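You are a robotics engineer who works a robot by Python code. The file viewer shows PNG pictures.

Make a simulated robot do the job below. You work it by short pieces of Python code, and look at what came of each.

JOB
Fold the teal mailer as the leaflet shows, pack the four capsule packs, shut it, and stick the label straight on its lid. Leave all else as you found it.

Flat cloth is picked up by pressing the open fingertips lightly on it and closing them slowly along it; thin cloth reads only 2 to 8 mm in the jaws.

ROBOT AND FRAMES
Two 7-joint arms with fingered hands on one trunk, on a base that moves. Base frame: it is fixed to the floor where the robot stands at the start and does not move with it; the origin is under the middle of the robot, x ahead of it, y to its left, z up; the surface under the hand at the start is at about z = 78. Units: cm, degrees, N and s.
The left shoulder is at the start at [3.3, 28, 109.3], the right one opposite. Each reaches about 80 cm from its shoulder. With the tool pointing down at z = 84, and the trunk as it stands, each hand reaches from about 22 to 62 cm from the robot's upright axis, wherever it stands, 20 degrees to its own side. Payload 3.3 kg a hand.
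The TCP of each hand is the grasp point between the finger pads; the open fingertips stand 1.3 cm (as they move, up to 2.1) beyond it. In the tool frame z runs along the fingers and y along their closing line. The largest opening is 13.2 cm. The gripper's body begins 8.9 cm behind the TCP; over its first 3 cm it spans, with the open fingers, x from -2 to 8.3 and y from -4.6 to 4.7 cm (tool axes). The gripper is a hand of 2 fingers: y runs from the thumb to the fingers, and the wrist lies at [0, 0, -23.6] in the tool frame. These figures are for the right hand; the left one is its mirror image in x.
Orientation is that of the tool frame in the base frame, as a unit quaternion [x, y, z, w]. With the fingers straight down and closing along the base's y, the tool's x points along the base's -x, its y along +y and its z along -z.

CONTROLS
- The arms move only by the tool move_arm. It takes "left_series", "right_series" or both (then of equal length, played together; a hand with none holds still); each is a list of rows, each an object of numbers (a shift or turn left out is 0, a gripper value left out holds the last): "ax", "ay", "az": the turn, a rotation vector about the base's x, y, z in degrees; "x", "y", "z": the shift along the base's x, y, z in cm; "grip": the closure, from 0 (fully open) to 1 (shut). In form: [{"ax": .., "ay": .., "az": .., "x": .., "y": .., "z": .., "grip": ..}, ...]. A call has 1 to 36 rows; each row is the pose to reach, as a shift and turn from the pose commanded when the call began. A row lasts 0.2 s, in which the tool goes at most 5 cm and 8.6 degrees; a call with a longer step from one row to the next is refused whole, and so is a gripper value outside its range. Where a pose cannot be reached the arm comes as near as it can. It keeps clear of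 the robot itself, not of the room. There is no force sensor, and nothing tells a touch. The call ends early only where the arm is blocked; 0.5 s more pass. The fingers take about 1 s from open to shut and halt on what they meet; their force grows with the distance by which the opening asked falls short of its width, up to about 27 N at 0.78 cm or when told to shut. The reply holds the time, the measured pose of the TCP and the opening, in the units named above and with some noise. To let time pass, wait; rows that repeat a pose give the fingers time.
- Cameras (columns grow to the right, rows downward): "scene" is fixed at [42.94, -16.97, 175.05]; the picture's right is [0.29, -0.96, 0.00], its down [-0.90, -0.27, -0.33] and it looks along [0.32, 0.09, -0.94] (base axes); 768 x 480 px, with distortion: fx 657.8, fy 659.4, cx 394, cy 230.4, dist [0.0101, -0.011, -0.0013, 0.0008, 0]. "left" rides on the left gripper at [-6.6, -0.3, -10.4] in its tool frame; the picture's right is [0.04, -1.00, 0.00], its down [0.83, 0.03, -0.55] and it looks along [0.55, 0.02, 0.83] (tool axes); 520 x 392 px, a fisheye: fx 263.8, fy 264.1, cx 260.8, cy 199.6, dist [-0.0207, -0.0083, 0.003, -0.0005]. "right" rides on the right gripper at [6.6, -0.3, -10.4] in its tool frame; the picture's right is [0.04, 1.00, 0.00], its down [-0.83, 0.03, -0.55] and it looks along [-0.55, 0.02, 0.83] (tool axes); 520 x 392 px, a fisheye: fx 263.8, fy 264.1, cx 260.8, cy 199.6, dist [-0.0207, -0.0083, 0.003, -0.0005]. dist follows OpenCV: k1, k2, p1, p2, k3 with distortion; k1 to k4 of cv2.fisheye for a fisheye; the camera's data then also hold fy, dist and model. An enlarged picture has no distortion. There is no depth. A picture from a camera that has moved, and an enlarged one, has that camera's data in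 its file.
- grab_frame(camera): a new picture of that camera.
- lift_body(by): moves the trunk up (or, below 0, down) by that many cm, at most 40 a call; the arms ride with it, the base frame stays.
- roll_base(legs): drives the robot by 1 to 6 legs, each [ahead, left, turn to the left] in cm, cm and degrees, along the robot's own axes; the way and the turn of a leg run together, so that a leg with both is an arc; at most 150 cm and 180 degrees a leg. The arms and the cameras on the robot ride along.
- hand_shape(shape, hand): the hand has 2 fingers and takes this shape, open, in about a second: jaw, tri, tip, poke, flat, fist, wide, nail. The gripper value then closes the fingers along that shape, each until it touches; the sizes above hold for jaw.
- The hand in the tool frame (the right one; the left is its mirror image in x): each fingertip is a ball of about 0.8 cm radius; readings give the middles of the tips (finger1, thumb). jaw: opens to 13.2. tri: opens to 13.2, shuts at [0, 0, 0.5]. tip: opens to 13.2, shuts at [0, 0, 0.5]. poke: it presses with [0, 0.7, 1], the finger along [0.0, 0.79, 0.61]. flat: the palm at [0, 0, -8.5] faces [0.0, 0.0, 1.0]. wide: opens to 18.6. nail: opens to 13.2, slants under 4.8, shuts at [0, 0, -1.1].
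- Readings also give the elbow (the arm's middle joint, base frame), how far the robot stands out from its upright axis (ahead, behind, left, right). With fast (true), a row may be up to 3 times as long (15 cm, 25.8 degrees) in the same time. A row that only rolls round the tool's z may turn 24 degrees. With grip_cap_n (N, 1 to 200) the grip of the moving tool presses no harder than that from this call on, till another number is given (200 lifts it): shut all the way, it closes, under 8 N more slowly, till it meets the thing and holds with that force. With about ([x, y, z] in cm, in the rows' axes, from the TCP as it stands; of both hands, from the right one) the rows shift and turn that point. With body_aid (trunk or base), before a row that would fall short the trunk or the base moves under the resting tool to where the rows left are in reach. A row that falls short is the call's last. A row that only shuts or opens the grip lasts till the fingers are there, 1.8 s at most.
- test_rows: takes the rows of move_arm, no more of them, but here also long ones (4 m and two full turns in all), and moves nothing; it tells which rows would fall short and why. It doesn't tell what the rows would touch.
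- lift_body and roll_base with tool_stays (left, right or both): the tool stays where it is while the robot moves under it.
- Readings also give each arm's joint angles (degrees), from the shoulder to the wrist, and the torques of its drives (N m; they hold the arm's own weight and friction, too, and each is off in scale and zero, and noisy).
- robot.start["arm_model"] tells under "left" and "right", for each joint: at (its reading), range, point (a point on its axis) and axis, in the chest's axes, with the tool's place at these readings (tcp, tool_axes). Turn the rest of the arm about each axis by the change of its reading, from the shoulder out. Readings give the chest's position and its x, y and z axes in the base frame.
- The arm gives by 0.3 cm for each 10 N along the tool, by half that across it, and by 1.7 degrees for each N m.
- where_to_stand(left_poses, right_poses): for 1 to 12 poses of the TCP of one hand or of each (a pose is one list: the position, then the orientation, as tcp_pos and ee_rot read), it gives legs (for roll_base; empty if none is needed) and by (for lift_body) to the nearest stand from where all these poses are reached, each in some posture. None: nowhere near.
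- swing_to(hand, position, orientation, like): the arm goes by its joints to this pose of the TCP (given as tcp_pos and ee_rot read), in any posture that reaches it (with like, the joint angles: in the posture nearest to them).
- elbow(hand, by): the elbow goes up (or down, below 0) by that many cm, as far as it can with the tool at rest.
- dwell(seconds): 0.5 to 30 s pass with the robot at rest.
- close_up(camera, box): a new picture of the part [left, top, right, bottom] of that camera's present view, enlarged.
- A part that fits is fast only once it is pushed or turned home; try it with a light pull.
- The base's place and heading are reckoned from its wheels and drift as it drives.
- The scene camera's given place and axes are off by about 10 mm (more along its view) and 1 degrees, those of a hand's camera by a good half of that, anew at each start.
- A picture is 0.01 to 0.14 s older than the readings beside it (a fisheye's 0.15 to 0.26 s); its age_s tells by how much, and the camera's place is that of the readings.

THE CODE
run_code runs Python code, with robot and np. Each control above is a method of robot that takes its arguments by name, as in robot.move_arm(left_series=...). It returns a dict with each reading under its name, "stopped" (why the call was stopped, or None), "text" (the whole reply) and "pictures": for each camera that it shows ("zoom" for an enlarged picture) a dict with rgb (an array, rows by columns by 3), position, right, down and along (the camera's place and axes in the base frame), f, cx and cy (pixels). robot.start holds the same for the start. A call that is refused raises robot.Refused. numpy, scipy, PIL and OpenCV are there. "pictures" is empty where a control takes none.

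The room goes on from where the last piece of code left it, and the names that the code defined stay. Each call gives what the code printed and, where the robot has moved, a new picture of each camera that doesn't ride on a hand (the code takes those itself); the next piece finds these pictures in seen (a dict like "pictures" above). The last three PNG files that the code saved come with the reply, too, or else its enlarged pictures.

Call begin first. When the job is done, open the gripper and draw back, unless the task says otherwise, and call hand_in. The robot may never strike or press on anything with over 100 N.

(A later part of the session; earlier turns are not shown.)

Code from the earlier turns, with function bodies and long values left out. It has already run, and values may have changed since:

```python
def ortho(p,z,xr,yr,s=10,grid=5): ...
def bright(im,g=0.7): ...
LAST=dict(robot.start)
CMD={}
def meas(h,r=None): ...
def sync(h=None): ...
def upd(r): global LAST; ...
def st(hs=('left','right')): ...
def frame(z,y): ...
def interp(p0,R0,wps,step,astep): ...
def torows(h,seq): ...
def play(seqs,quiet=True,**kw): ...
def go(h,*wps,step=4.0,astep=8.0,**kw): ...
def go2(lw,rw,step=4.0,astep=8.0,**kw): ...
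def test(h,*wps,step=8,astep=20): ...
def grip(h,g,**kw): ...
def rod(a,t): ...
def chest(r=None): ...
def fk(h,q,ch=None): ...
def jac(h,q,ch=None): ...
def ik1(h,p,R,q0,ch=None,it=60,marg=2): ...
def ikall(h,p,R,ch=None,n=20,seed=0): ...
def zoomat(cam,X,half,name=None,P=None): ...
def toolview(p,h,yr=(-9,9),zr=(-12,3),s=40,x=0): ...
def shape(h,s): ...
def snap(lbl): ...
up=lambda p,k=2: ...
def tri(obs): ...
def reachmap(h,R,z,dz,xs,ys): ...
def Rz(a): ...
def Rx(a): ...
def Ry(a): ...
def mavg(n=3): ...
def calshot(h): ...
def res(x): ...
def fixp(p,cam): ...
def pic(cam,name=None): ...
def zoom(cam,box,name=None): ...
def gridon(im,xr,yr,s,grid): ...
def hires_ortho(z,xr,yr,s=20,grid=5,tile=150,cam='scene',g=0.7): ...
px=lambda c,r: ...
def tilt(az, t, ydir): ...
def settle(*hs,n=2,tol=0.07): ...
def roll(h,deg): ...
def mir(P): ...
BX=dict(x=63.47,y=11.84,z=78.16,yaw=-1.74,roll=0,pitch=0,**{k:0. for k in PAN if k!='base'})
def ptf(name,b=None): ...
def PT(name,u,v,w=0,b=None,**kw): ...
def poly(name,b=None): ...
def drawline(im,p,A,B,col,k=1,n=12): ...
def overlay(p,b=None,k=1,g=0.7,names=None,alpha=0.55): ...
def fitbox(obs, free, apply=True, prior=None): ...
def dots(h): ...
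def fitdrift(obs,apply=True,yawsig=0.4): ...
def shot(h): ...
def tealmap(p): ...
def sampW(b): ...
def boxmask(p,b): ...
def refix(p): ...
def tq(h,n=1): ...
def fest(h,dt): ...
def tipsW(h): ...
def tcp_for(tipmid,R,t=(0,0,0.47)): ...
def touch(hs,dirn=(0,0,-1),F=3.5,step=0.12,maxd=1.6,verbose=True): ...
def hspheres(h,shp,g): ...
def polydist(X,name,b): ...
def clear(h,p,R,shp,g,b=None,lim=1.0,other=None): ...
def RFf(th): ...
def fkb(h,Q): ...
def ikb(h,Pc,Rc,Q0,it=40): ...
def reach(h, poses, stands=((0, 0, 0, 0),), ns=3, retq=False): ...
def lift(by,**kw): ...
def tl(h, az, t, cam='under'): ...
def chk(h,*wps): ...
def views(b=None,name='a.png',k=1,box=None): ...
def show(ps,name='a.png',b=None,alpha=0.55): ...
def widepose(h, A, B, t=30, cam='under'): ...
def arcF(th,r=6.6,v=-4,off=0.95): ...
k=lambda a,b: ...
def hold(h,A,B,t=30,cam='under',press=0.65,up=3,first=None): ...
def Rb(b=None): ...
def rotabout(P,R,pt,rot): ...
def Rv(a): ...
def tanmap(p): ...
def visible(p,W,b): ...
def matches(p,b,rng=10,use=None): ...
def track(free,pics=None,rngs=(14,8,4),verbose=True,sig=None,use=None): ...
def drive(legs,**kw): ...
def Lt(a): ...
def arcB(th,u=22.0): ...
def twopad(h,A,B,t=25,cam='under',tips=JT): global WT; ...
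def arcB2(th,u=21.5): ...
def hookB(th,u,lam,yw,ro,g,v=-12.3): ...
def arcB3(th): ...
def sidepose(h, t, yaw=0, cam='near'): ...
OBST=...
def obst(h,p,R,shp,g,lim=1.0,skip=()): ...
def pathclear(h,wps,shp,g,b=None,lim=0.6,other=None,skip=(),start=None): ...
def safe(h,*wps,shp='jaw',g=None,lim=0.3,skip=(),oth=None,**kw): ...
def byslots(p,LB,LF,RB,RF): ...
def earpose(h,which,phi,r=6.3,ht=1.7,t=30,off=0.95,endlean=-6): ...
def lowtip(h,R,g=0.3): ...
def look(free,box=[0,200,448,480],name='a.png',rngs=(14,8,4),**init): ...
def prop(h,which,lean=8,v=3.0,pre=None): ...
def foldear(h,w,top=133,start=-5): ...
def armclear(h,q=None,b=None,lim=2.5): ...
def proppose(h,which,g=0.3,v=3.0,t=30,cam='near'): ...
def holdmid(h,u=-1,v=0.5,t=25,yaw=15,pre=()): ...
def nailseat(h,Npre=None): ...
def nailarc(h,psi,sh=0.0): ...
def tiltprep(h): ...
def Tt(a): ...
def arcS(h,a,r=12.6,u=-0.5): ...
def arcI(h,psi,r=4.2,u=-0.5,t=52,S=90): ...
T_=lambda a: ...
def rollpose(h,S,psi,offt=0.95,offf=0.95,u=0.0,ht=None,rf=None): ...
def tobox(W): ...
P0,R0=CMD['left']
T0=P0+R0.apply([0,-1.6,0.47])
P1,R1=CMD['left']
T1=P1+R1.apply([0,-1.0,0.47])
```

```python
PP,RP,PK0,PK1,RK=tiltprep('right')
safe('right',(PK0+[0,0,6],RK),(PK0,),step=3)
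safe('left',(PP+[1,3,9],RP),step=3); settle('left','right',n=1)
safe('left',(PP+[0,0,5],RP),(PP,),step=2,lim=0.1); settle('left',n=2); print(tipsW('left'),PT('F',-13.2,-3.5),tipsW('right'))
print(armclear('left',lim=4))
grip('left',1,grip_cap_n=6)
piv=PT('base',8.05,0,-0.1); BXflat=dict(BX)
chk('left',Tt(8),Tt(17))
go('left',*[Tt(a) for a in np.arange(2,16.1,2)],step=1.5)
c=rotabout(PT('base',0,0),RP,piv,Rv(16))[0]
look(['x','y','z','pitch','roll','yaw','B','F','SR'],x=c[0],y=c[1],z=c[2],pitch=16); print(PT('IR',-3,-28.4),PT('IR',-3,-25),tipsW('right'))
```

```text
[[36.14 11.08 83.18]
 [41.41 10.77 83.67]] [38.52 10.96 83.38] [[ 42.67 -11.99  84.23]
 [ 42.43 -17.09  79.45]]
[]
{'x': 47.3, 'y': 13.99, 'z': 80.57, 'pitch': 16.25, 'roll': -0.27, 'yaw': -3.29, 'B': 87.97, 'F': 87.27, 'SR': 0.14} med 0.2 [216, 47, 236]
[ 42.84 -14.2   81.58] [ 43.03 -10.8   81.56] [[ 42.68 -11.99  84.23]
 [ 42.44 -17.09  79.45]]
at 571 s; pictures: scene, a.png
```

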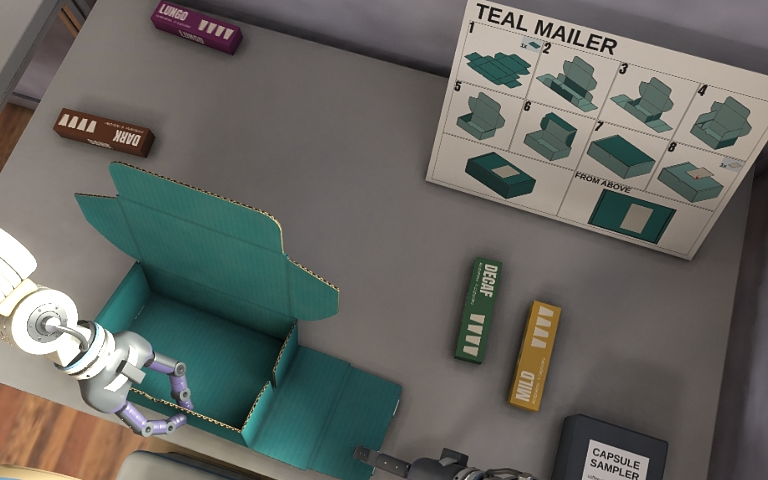

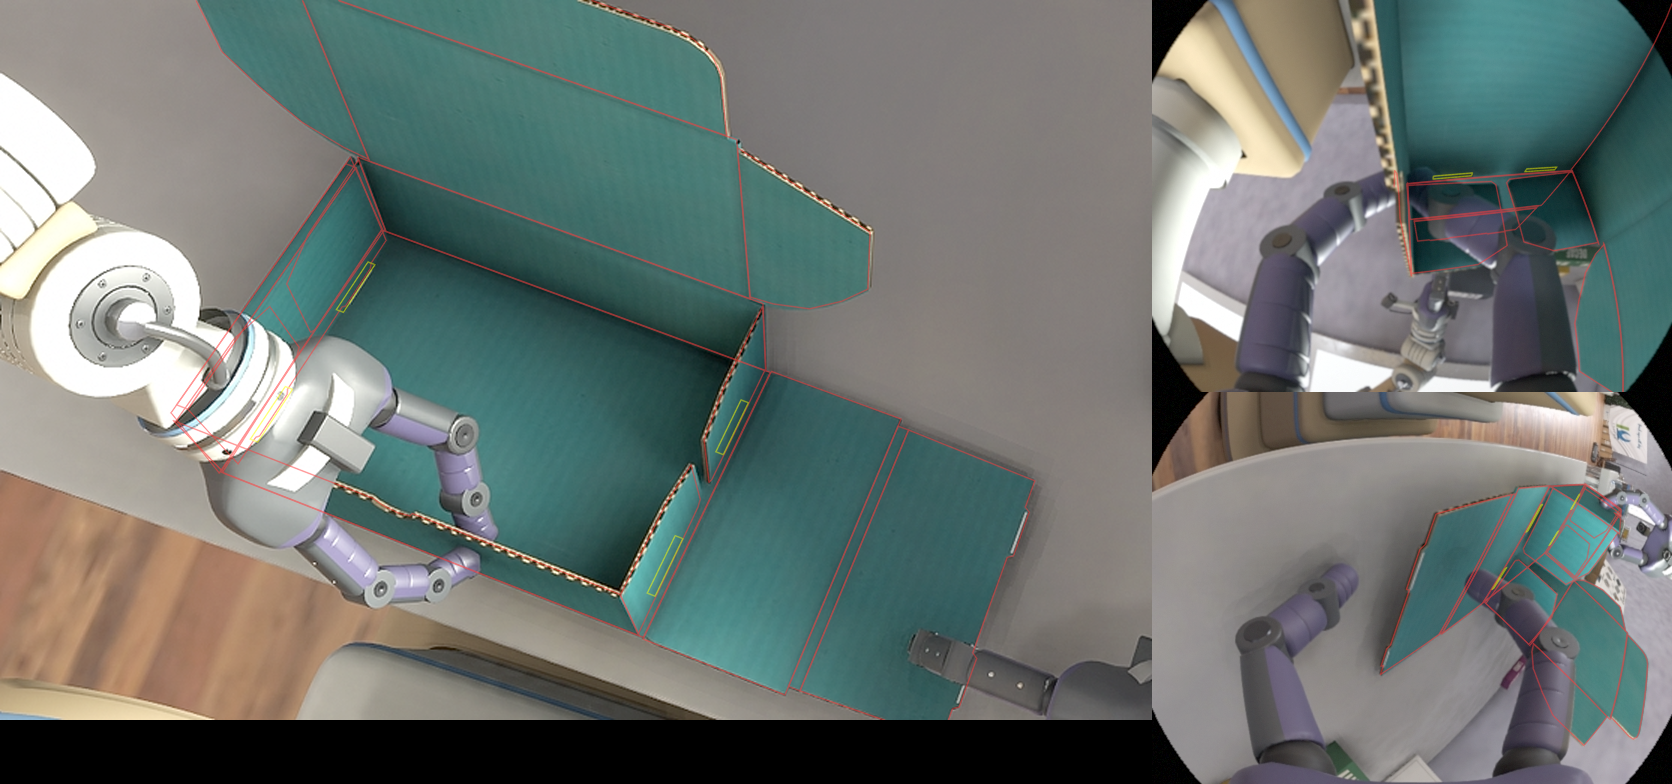

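```python
go('right',(PK1+[0,0,-0.1],),(PK1+Rb().apply([1.5,0,-0.1]),),step=2)
go('left',*[Tt(a) for a in np.arange(14,0.9,-2)],Tt(0.5),step=1.5)
grip('left',0.72); BX.update(BXflat); BX.update(SR=10)
go('left',(CMD['left'][0]+[0,0,6.5],),step=3); grip('left',1)
holdmid('left',u=-1,v=3.0,pre=[(CMD['left'][0]+[5,3,1],sidepose('left',25,15))])
look(['x','y','yaw','B','L','F','SR','EFR','EBR','WR']); print(tipsW('right'))
for a in (12,30,60,75,90): print(a,clear('right',*arcS('right',a),'jaw',0.6,dict(BX,SR=a),other=(*meas('left'),'jaw',1)),polydist(np.array([PT('IR',7.56-0.035*k,-21-k,SR=a) for k in range(8)]),'WR',BX).min())
```

```text
left touch f 5.0 lag 0.13 tips [[46.41, 16.45, 79.63], [46.31, 17.41, 79.21]]
{'x': 46.95, 'y': 14.62, 'yaw': -0.43, 'B': 89.02, 'L': 0.64, 'F': 85.98, 'SR': 12.9, 'EFR': 89.97, 'EBR': 89.99, 'WR': 3.75} med 0.2 [229, 21, 282]
[[ 44.49  -6.09  84.1 ]
 [ 44.22 -11.09  79.44]]
12 [(-0.78, 'IR', 't2'), (0.97, 'table', 'ttip')] 9.887728715757069
30 [(0.02, 'IR', 'ttip')] 7.322793804832677
60 [(0.02, 'IR', 'ttip')] 2.2906316736533765
75 [(0.01, 'IR', 'ttip')] 0.3589959627976615
90 [(0.01, 'IR', 'ttip')] 0.46020426029040257
at 590 s; pictures: scene, a.png
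```

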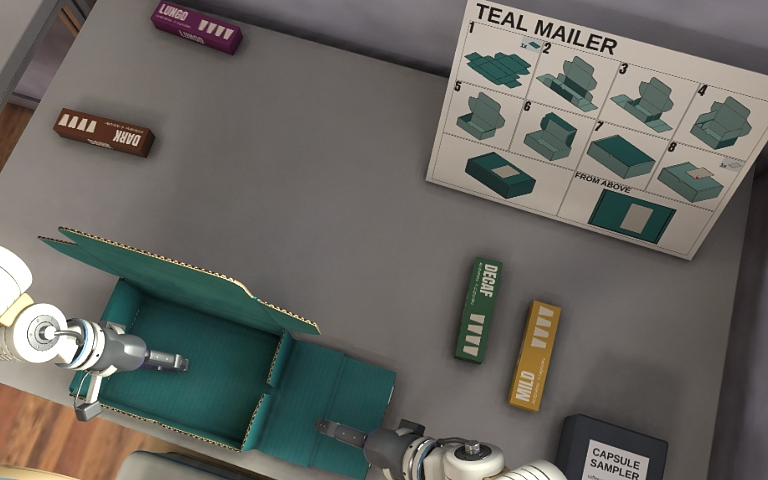

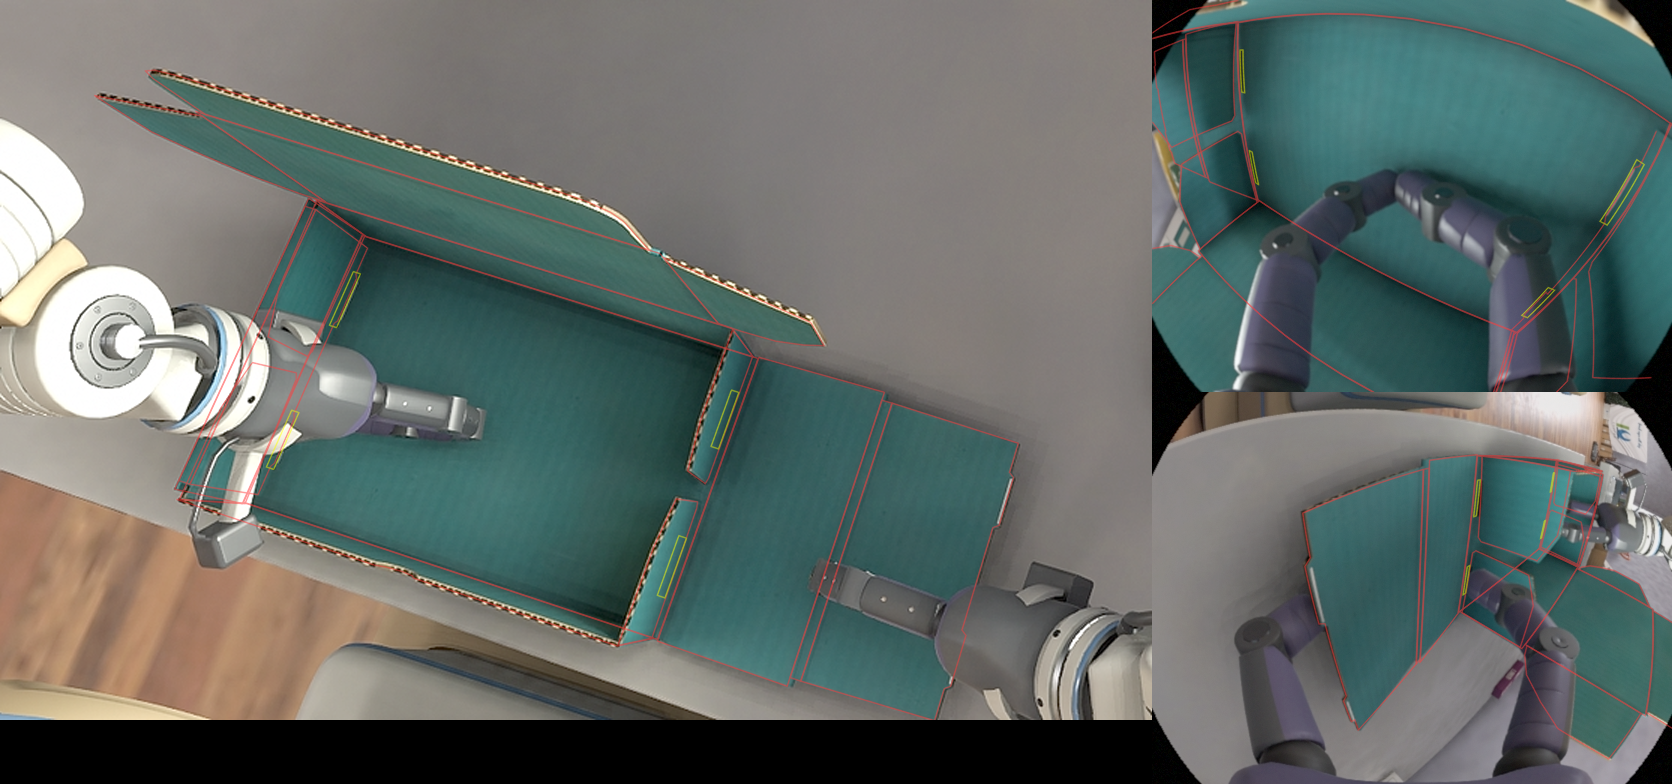

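```python
chk('right',*[arcS('right',a) for a in (12,30,60,90)])
go('right',*[arcS('right',a) for a in list(range(10,76,5))],step=2)
look(['x','y','yaw','SR','PR','L','WR'],SR=69,PR=7,IR=6,box=[120,260,440,460]); print(armclear('right'))
```

```text
{'x': 46.96, 'y': 14.43, 'yaw': -0.52, 'SR': 71.01, 'PR': 6.64, 'L': 0.64, 'WR': 3.27} med 0.32 [191, 6, 278]
[]
at 594 s; pictures: scene, a.png
```

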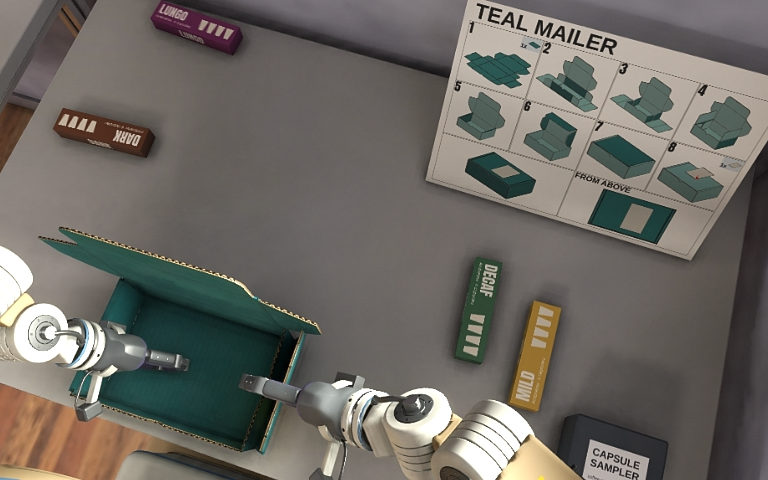

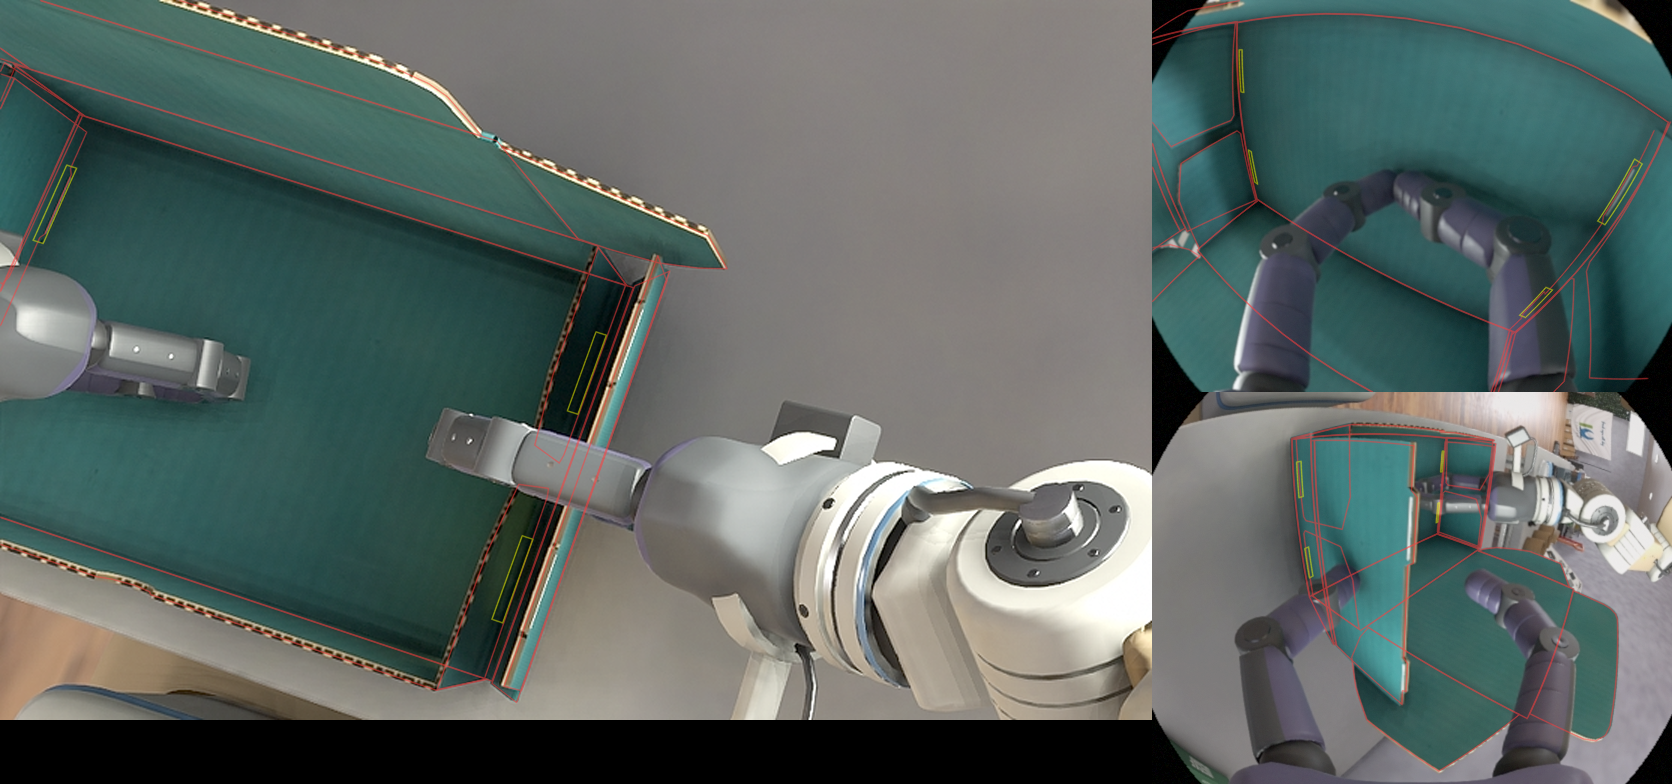

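```python
import inspect
print(BX); st()
```

```text
{'x': 46.964787893133575, 'y': 14.427106518401557, 'z': 78.14, 'yaw': -0.5189183539344672, 'roll': 0, 'pitch': 0, 'F': 85.98010285132382, 'B': 89.01789492240954, 'L': 0.6384103908002037, 'T': 0.3663359468700782, 'EFL': 90, 'EBL': 90, 'WL': 1.2331472355766917, 'SL': 89.98753343080324, 'PL': 90, 'IL': 89, 'EFR': 89.96780490119589, 'EBR': 89.99133626205291, 'WR': 3.2663758853034968, 'SR': 71.0106648949507, 'PR': 6.640620178769675, 'IR': 6}
left p [46.24 17.29 79.58] err [0.13 0.01 0.47] rerr [0.02 0.12 0.11] z [ 0.09 -0.41 -0.91] y [ 0.19 -0.89  0.42] open 0.0 q [79.3, 19.0, -125.8, 115.5, -29.4, -29.6, 91.2]
right p [46.39 -0.09 93.08] err [0.05 0.03 0.02] rerr [ 0.21 -0.11 -0.13] z [ 0.01  0.79 -0.61] y [0.   0.61 0.79] open 5.2 q [67.6, 62.9, -96.5, 129.1, -29.5, 2.8, 54.3]
at 594 s; pictures: none, as the robot has not moved
```

```python
h='right'
go(h,*[arcS(h,a) for a in (80,85,90)],step=1.5)
ps=look(['x','y','yaw','SR','PR','WR'],SR=88,PR=5,IR=5); st()
```

```text
{'x': 46.96, 'y': 14.47, 'yaw': -0.36, 'SR': 85.12, 'PR': 8.19, 'WR': 3.76} med 0.34 [206, 2, 248]
left p [46.24 17.29 79.58] err [0.13 0.01 0.47] rerr [0.02 0.12 0.11] z [ 0.09 -0.41 -0.91] y [ 0.19 -0.89  0.42] open 0.0 q [79.3, 18.9, -125.8, 115.5, -29.4, -29.6, 91.2]
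right p [46.13  3.   93.83] err [-0.23  0.08  0.09] rerr [ 0.05 -0.26  0.01] z [ 0.01  0.79 -0.61] y [0.   0.61 0.79] open 5.2 q [67.8, 57.2, -95.3, 130.6, -30.1, -2.6, 59.0]
at 595 s; pictures: scene, a.png
```

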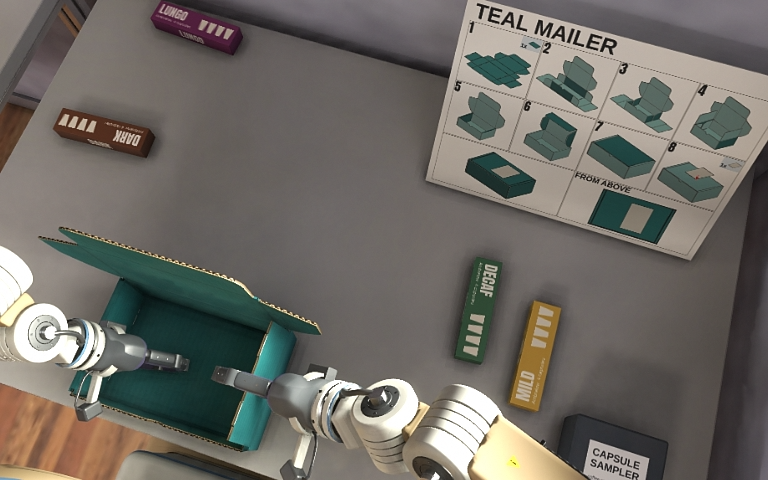

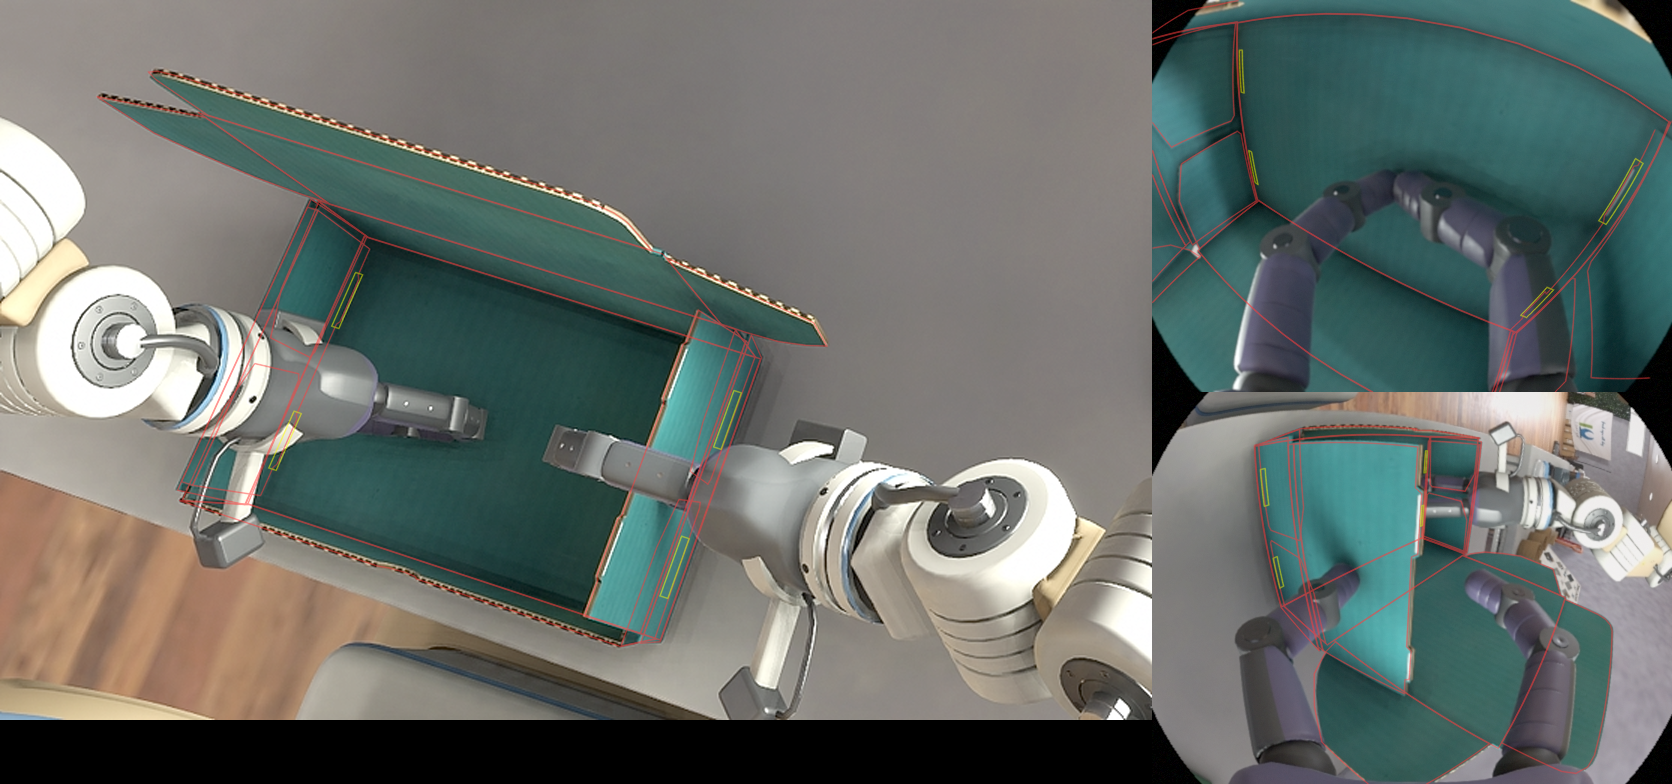

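```python
h='right'
o=(*meas('left'),LAST['left_shape'],1.0)
for a in (8,32,56,72,88,96):
    P,R=arcI(h,a,t=T_(a)); print(a,P.round(1),clear(h,P,R,'jaw',0.6,b=dict(BX,SR=90,PR=a/2,IR=a/2),lim=1.0,other=o))
wps=[arcI(h,a) for a in (8,16,24,32)]+[arcI(h,a,t=T_(a)) for a in (40,48,56)]
chk(h,*wps)
go(h,*wps,step=1.5)
ps=look(['x','y','yaw','SR','PR','IR'],SR=89,PR=28,IR=28); st()
```

```text
8 [46.4  3.6 93.9] [(0.01, 'IR', 'ttip')]
32 [46.4  5.5 93.7] [(0.0, 'IR', 'ttip')]
56 [46.4  7.7 92.4] [(-0.0, 'IR', 'ttip')]
72 [46.4  8.8 91.1] [(-0.0, 'IR', 'ttip')]
88 [46.4  9.6 89.6] [(-0.01, 'IR', 'ttip')]
96 [46.4  9.8 88.8] [(-0.01, 'IR', 'ttip'), (2.88, 'hand palm', 'f2')]
{'x': 46.95, 'y': 14.38, 'yaw': -0.32, 'SR': 90.1, 'PR': 26.76, 'IR': 26.79} med 0.39 [177, 1, 187]
left p [46.24 17.3  79.57] err [0.13 0.02 0.46] rerr [0.02 0.12 0.11] z [ 0.09 -0.41 -0.91] y [ 0.19 -0.89  0.42] open 0.0 q [79.3, 18.9, -125.8, 115.6, -29.4, -29.6, 91.2]
right p [46.34  7.77 92.48] err [-0.07  0.11  0.13] rerr [-0.39 -0.16 -0.19] z [ 0.01  0.66 -0.75] y [0.01 0.75 0.66] open 5.16 q [75.7, 38.6, -97.4, 129.3, -41.0, -15.6, 77.0]
at 597 s; pictures: scene, a.png
```

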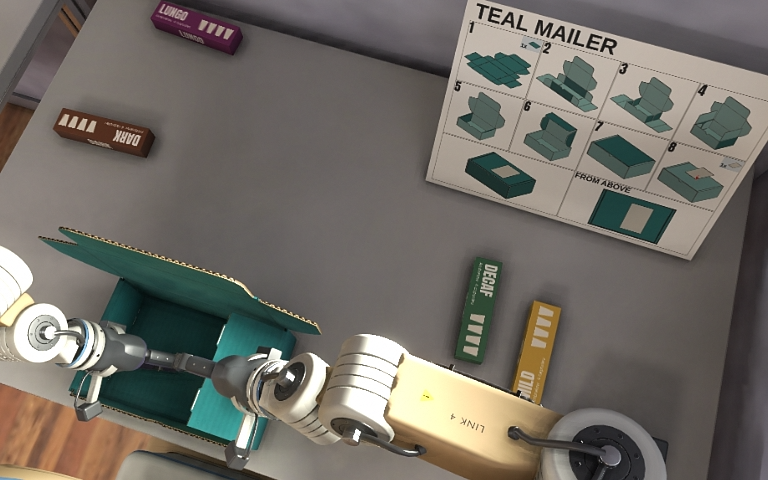

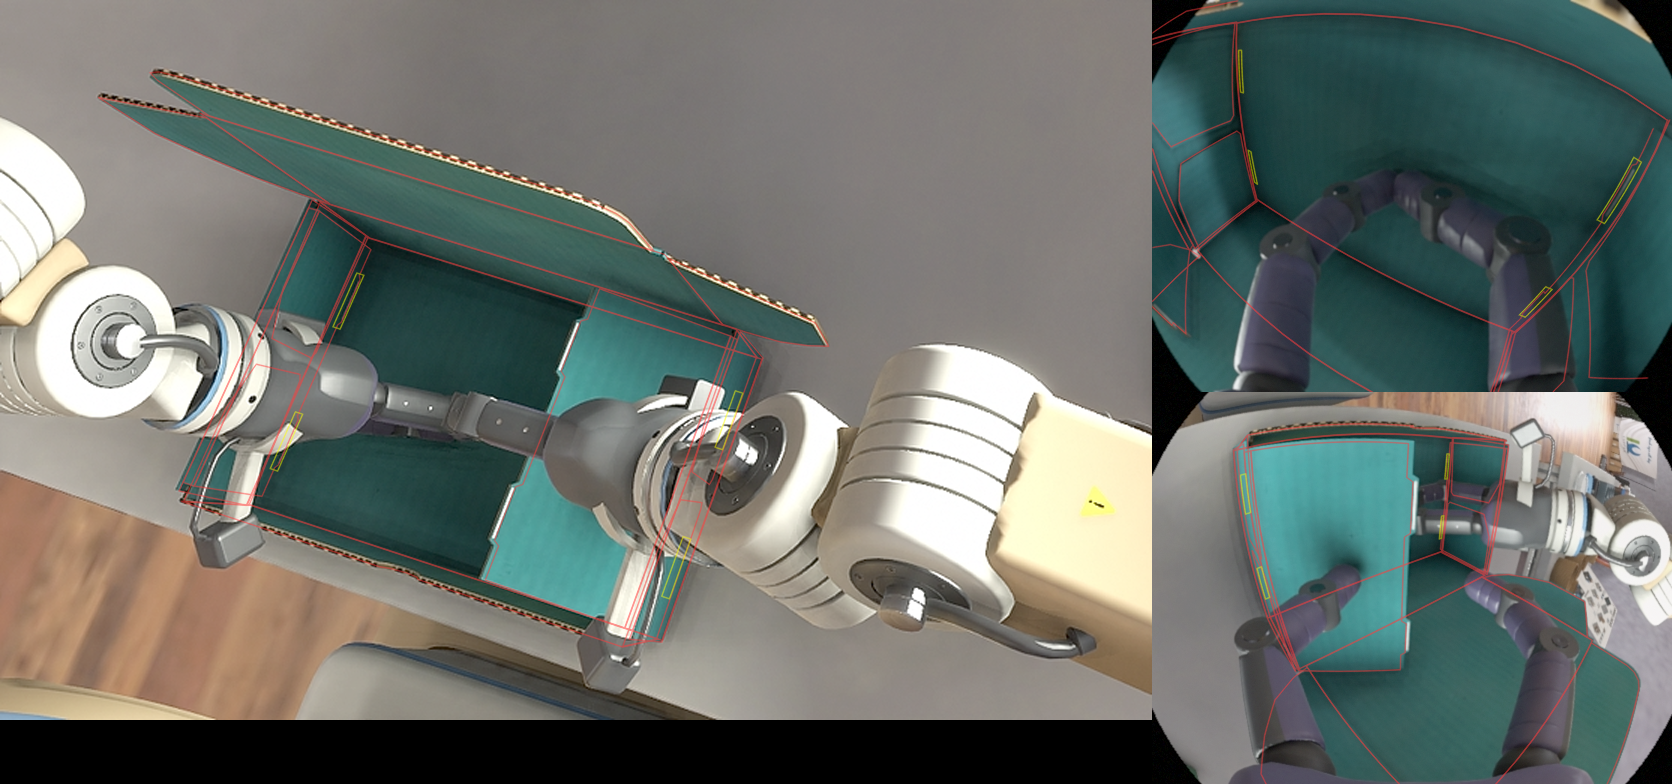

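```python
h='right'
wps=[arcI(h,a,t=T_(a)) for a in (64,72,80,88,96)]
chk(h,*wps)
go(h,*wps,step=1.5)
ps=look(['x','y','yaw','SR','PR','IR'],SR=90,PR=47,IR=47); st()
```

```text
{'x': 46.95, 'y': 14.49, 'yaw': -0.38, 'SR': 88.69, 'PR': 63.42, 'IR': 27.68} med 0.24 [142, 44, 111]
left p [46.24 17.32 79.55] err [0.13 0.04 0.44] rerr [-0.22 -0.02  0.14] z [ 0.09 -0.42 -0.9 ] y [ 0.19 -0.88  0.43] open 0.0 q [79.3, 18.9, -125.7, 115.5, -29.4, -29.7, 91.2]
right p [46.29 10.02 89.07] err [-0.14  0.29  0.25] rerr [-0.29 -0.04 -0.04] z [ 0.    0.42 -0.91] y [0.01 0.91 0.42] open 5.22 q [82.2, 16.8, -100.5, 120.3, -57.5, -18.4, 96.6]
at 598 s; pictures: scene, a.png
```

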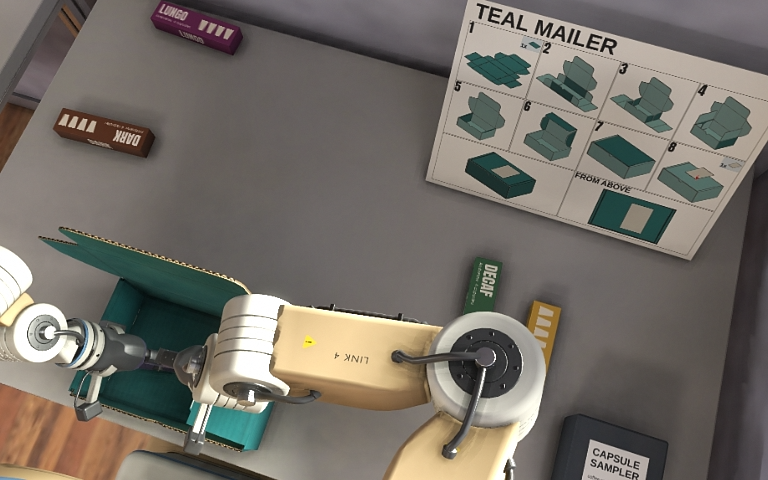

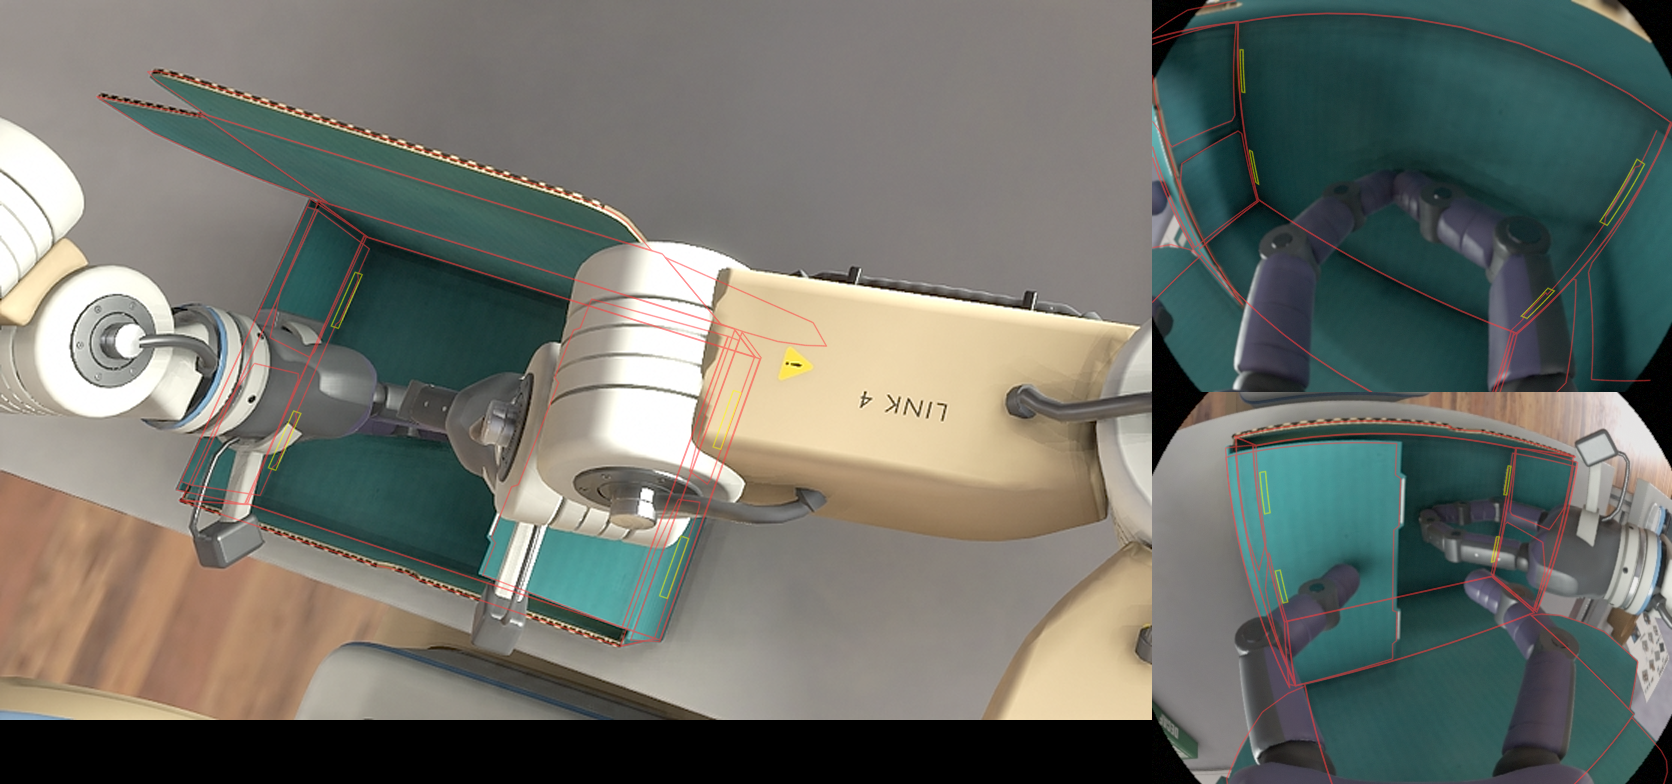

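```python
h='right'
wps=[arcI(h,a,t=T_(a)) for a in (86,76,66,56)]+[arcI(h,50,t=50,S=S) for S in (82,74,66,58,50,45)]
chk(h,*wps)
go(h,*wps,step=1.5)
ps=look(['x','y','yaw','SR','PR','IR','F'],SR=60,PR=28,IR=28); st()
```

```text
{'x': 46.95, 'y': 14.53, 'yaw': -0.36, 'SR': 62.36, 'PR': 17.99, 'IR': 34.64, 'F': 85.98} med 0.36 [243, 9, 262]
left p [46.24 17.3  79.55] err [0.13 0.02 0.44] rerr [0.13 0.13 0.12] z [ 0.09 -0.41 -0.91] y [ 0.19 -0.89  0.42] open 0.0 q [79.6, 19.0, -125.7, 115.8, -29.7, -29.6, 91.5]
right p [46.08 -2.15 91.74] err [-0.26  0.18  0.23] rerr [ 0.05 -0.02 -0.39] z [ 0.01  0.77 -0.64] y [0.01 0.64 0.77] open 5.27 q [68.0, 65.4, -98.0, 128.3, -30.4, 3.9, 52.0]
at 602 s; pictures: scene, a.png
```

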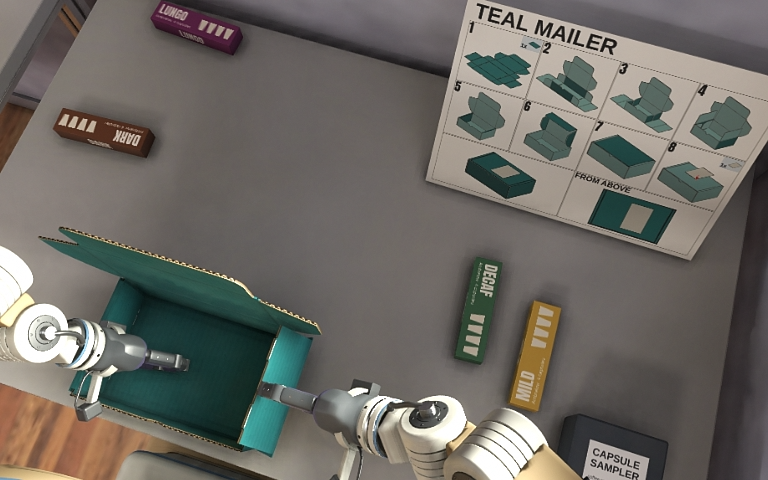

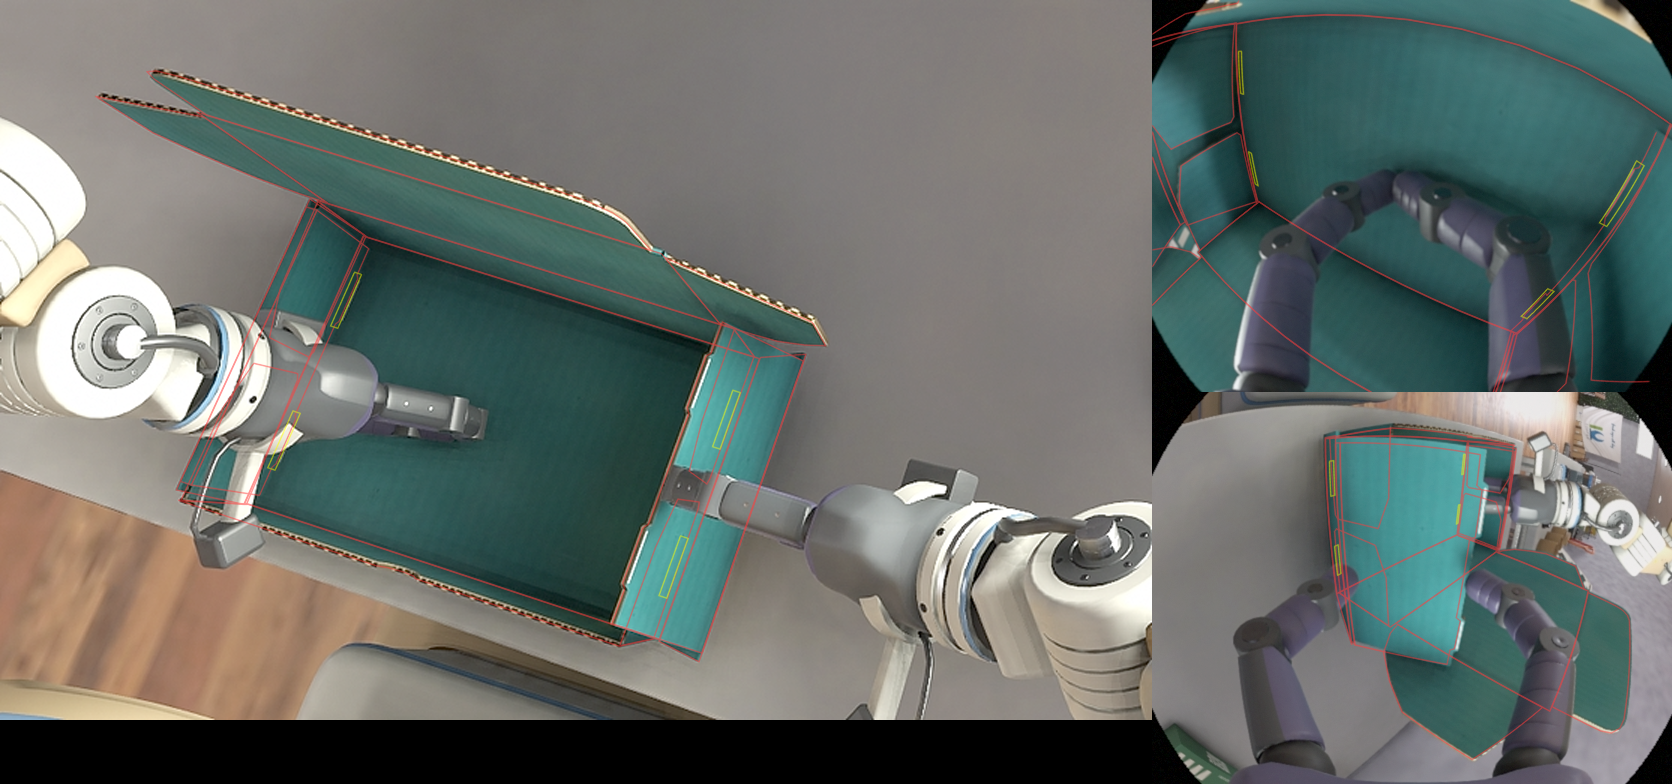

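```python
h='right'
BX.update(SR=62,PR=26.5,IR=26.5)
P0,R0=CMD[h][:2]
w1=(P0+[0,-3,0],R0)
P,R,g=rollpose(h,62,53,2.2,2.2)
print(P,R.as_matrix().round(2),g)
o=(*meas('left'),LAST['left_shape'],1.0)
print(clear(h,P,R,'jaw',g,lim=1.5,other=o))
Pm=P-R.apply([0,0,2.5])
print(pathclear(h,[w1,(Pm,R,g),(P,R,g)],'jaw',0.6,lim=0.3,other=o))
for S,ps_ in [(62,53),(75,55),(90,55),(90,90),(90,120),(90,150),(90,176)]:
    Pq,Rq,gq=rollpose(h,S,ps_); print(S,ps_,Pq.round(1),Rq.apply([0,0,1]).round(2),round(gq,2),clear(h,Pq,Rq,'jaw',gq,b=dict(BX,SR=S,PR=ps_/2,IR=ps_/2),lim=0.5,other=o))
chk(h,w1,(Pm,R,g),(P,R,g),*[rollpose(h,S,55) for S in (65,75,90)],*[rollpose(h,90,a) for a in (75,100,125,150,176)])
```

```text
[46.84 -2.44 86.67] [[-1.    0.    0.01]
 [ 0.01  0.11  0.99]
 [ 0.    0.99 -0.11]] 0.4513305600034322
[(1.23, 'IR', 'ftip'), (1.29, 'SR', 'ttip')]
{}
62 53 [46.9 -1.3 86.7] [ 0.01  0.99 -0.13] 0.53 [(-0.03, 'IR', 'ftip'), (0.03, 'SR', 'ttip')]
75 55 [46.9  0.8 87.3] [ 0.01  0.93 -0.37] 0.54 [(-0.03, 'IR', 'ftip'), (0.03, 'SR', 'ttip')]
90 55 [46.9  3.2 87.3] [ 0.01  0.8  -0.6 ] 0.54 [(-0.03, 'IR', 'ftip'), (0.03, 'SR', 'ttip'), (0.46, 'EBR', 'ttip')]
90 90 [46.9  4.2 85.9] [ 0.    0.52 -0.86] 0.56 [(-0.02, 'IR', 'ftip'), (0.04, 'SR', 'ttip'), (0.46, 'EBR', 'ttip')]
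90 120 [46.9  4.3 84.4] [ 0.    0.24 -0.97] 0.63 [(-0.03, 'IR', 'ftip'), (0.03, 'SR', 'ttip'), (0.45, 'EBR', 'ttip')]
90 150 [46.9  3.6 82.8] [ 0.    0.07 -1.  ] 0.76 [(-0.06, 'IR', 'ftip'), (0.02, 'SR', 'ttip'), (0.43, 'EBR', 'ttip')]
90 176 [46.9  2.7 82. ] [-0.   -0.04 -1.  ] 0.9 [(-0.13, 'IR', 'ftip'), (-0.03, 'SR', 'ttip'), (0.38, 'EBR', 'ttip'), (0.45, 'EFR', 'ttip')]
at 602 s; pictures: scene
```

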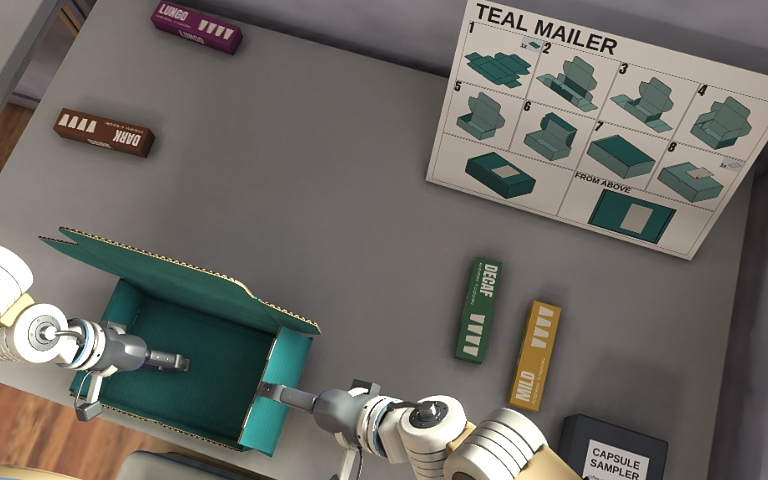

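```python
print(OBST)
go(h,w1,(Pm,R,g),step=3,grip_cap_n=25)
print(LAST['right_elbow'] if 'right_elbow' in LAST else [k for k in LAST]); print(armclear(h))
go(h,(P,R,g),step=1.5)
ps=views(BX,box=[0,200,768,480]); st()
```

```text
{'DECAF': (66.0, -22.2, 2.5, 14.7, 3.9, 4), 'MILD': (61.7, -31.6, 0, 14.7, 3.9, 4), 'DARK': (77, 41.5, 92, 14.7, 3.9, 4), 'LUNGO': (99, 34.5, 86, 14.7, 3.9, 4), 'holder': (49.3, -45.3, 0, 13.5, 13.5, 6)}
[33.38, -39.58, 110.9]
[]
left p [46.19 17.28 79.55] err [0.08 0.   0.44] rerr [-0.09  0.11  0.11] z [ 0.09 -0.41 -0.91] y [ 0.19 -0.89  0.42] open 0.0 q [79.5, 18.9, -125.6, 115.7, -29.6, -29.6, 91.5]
right p [46.88 -2.27 86.79] err [0.04 0.17 0.12] rerr [-0.29 -0.17  0.21] z [ 0.    0.99 -0.12] y [-0.    0.12  0.99] open 7.2 q [40.5, 55.4, -97.3, 90.4, 1.0, 49.5, 34.4]
at 604 s; pictures: scene, a.png
```

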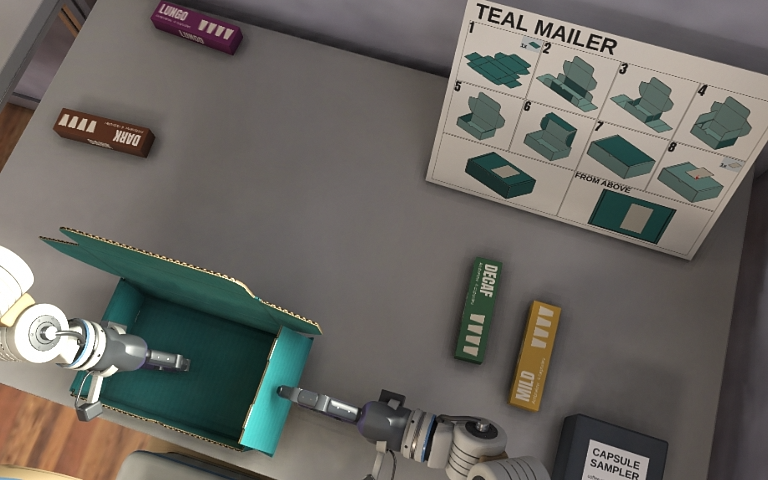

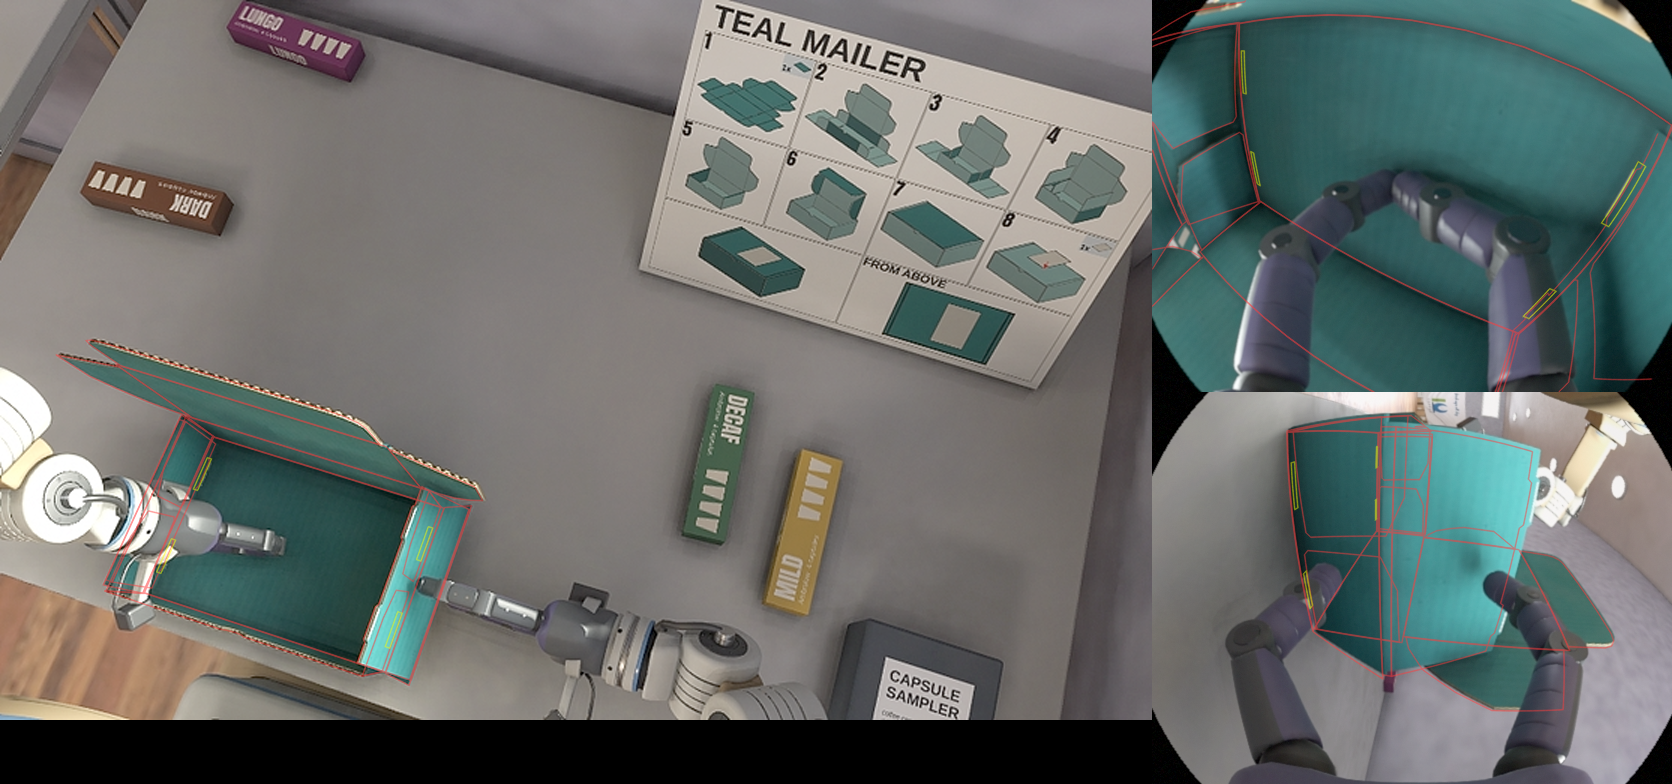

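```python
go(h,*[rollpose(h,S,55) for S in (62,68,75,82,90)],step=1.5)
go(h,*[rollpose(h,90,a) for a in (65,75,85,95,105,115,125)],step=1.5)
ps=look(['x','y','yaw','SR','PR','IR'],SR=90,PR=62,IR=62); st()
```

```text
{'x': 46.99, 'y': 14.23, 'yaw': -0.21, 'SR': 89.26, 'PR': 75.27, 'IR': 40.22} med 0.57 [142, 31, 151]
left p [46.18 17.31 79.51] err [0.07 0.03 0.4 ] rerr [-0.09  0.08 -0.  ] z [ 0.09 -0.41 -0.91] y [ 0.19 -0.89  0.42] open 0.0 q [79.5, 18.9, -125.6, 115.7, -29.5, -29.7, 91.4]
right p [46.81  4.31 84.5 ] err [-0.08  0.09  0.43] rerr [-0.02 -0.32  0.1 ] z [ 0.01  0.2  -0.98] y [0.   0.98 0.2 ] open 4.69 q [82.2, 14.2, -106.1, 115.7, -64.8, -17.8, 97.7]
at 607 s; pictures: scene, a.png
```

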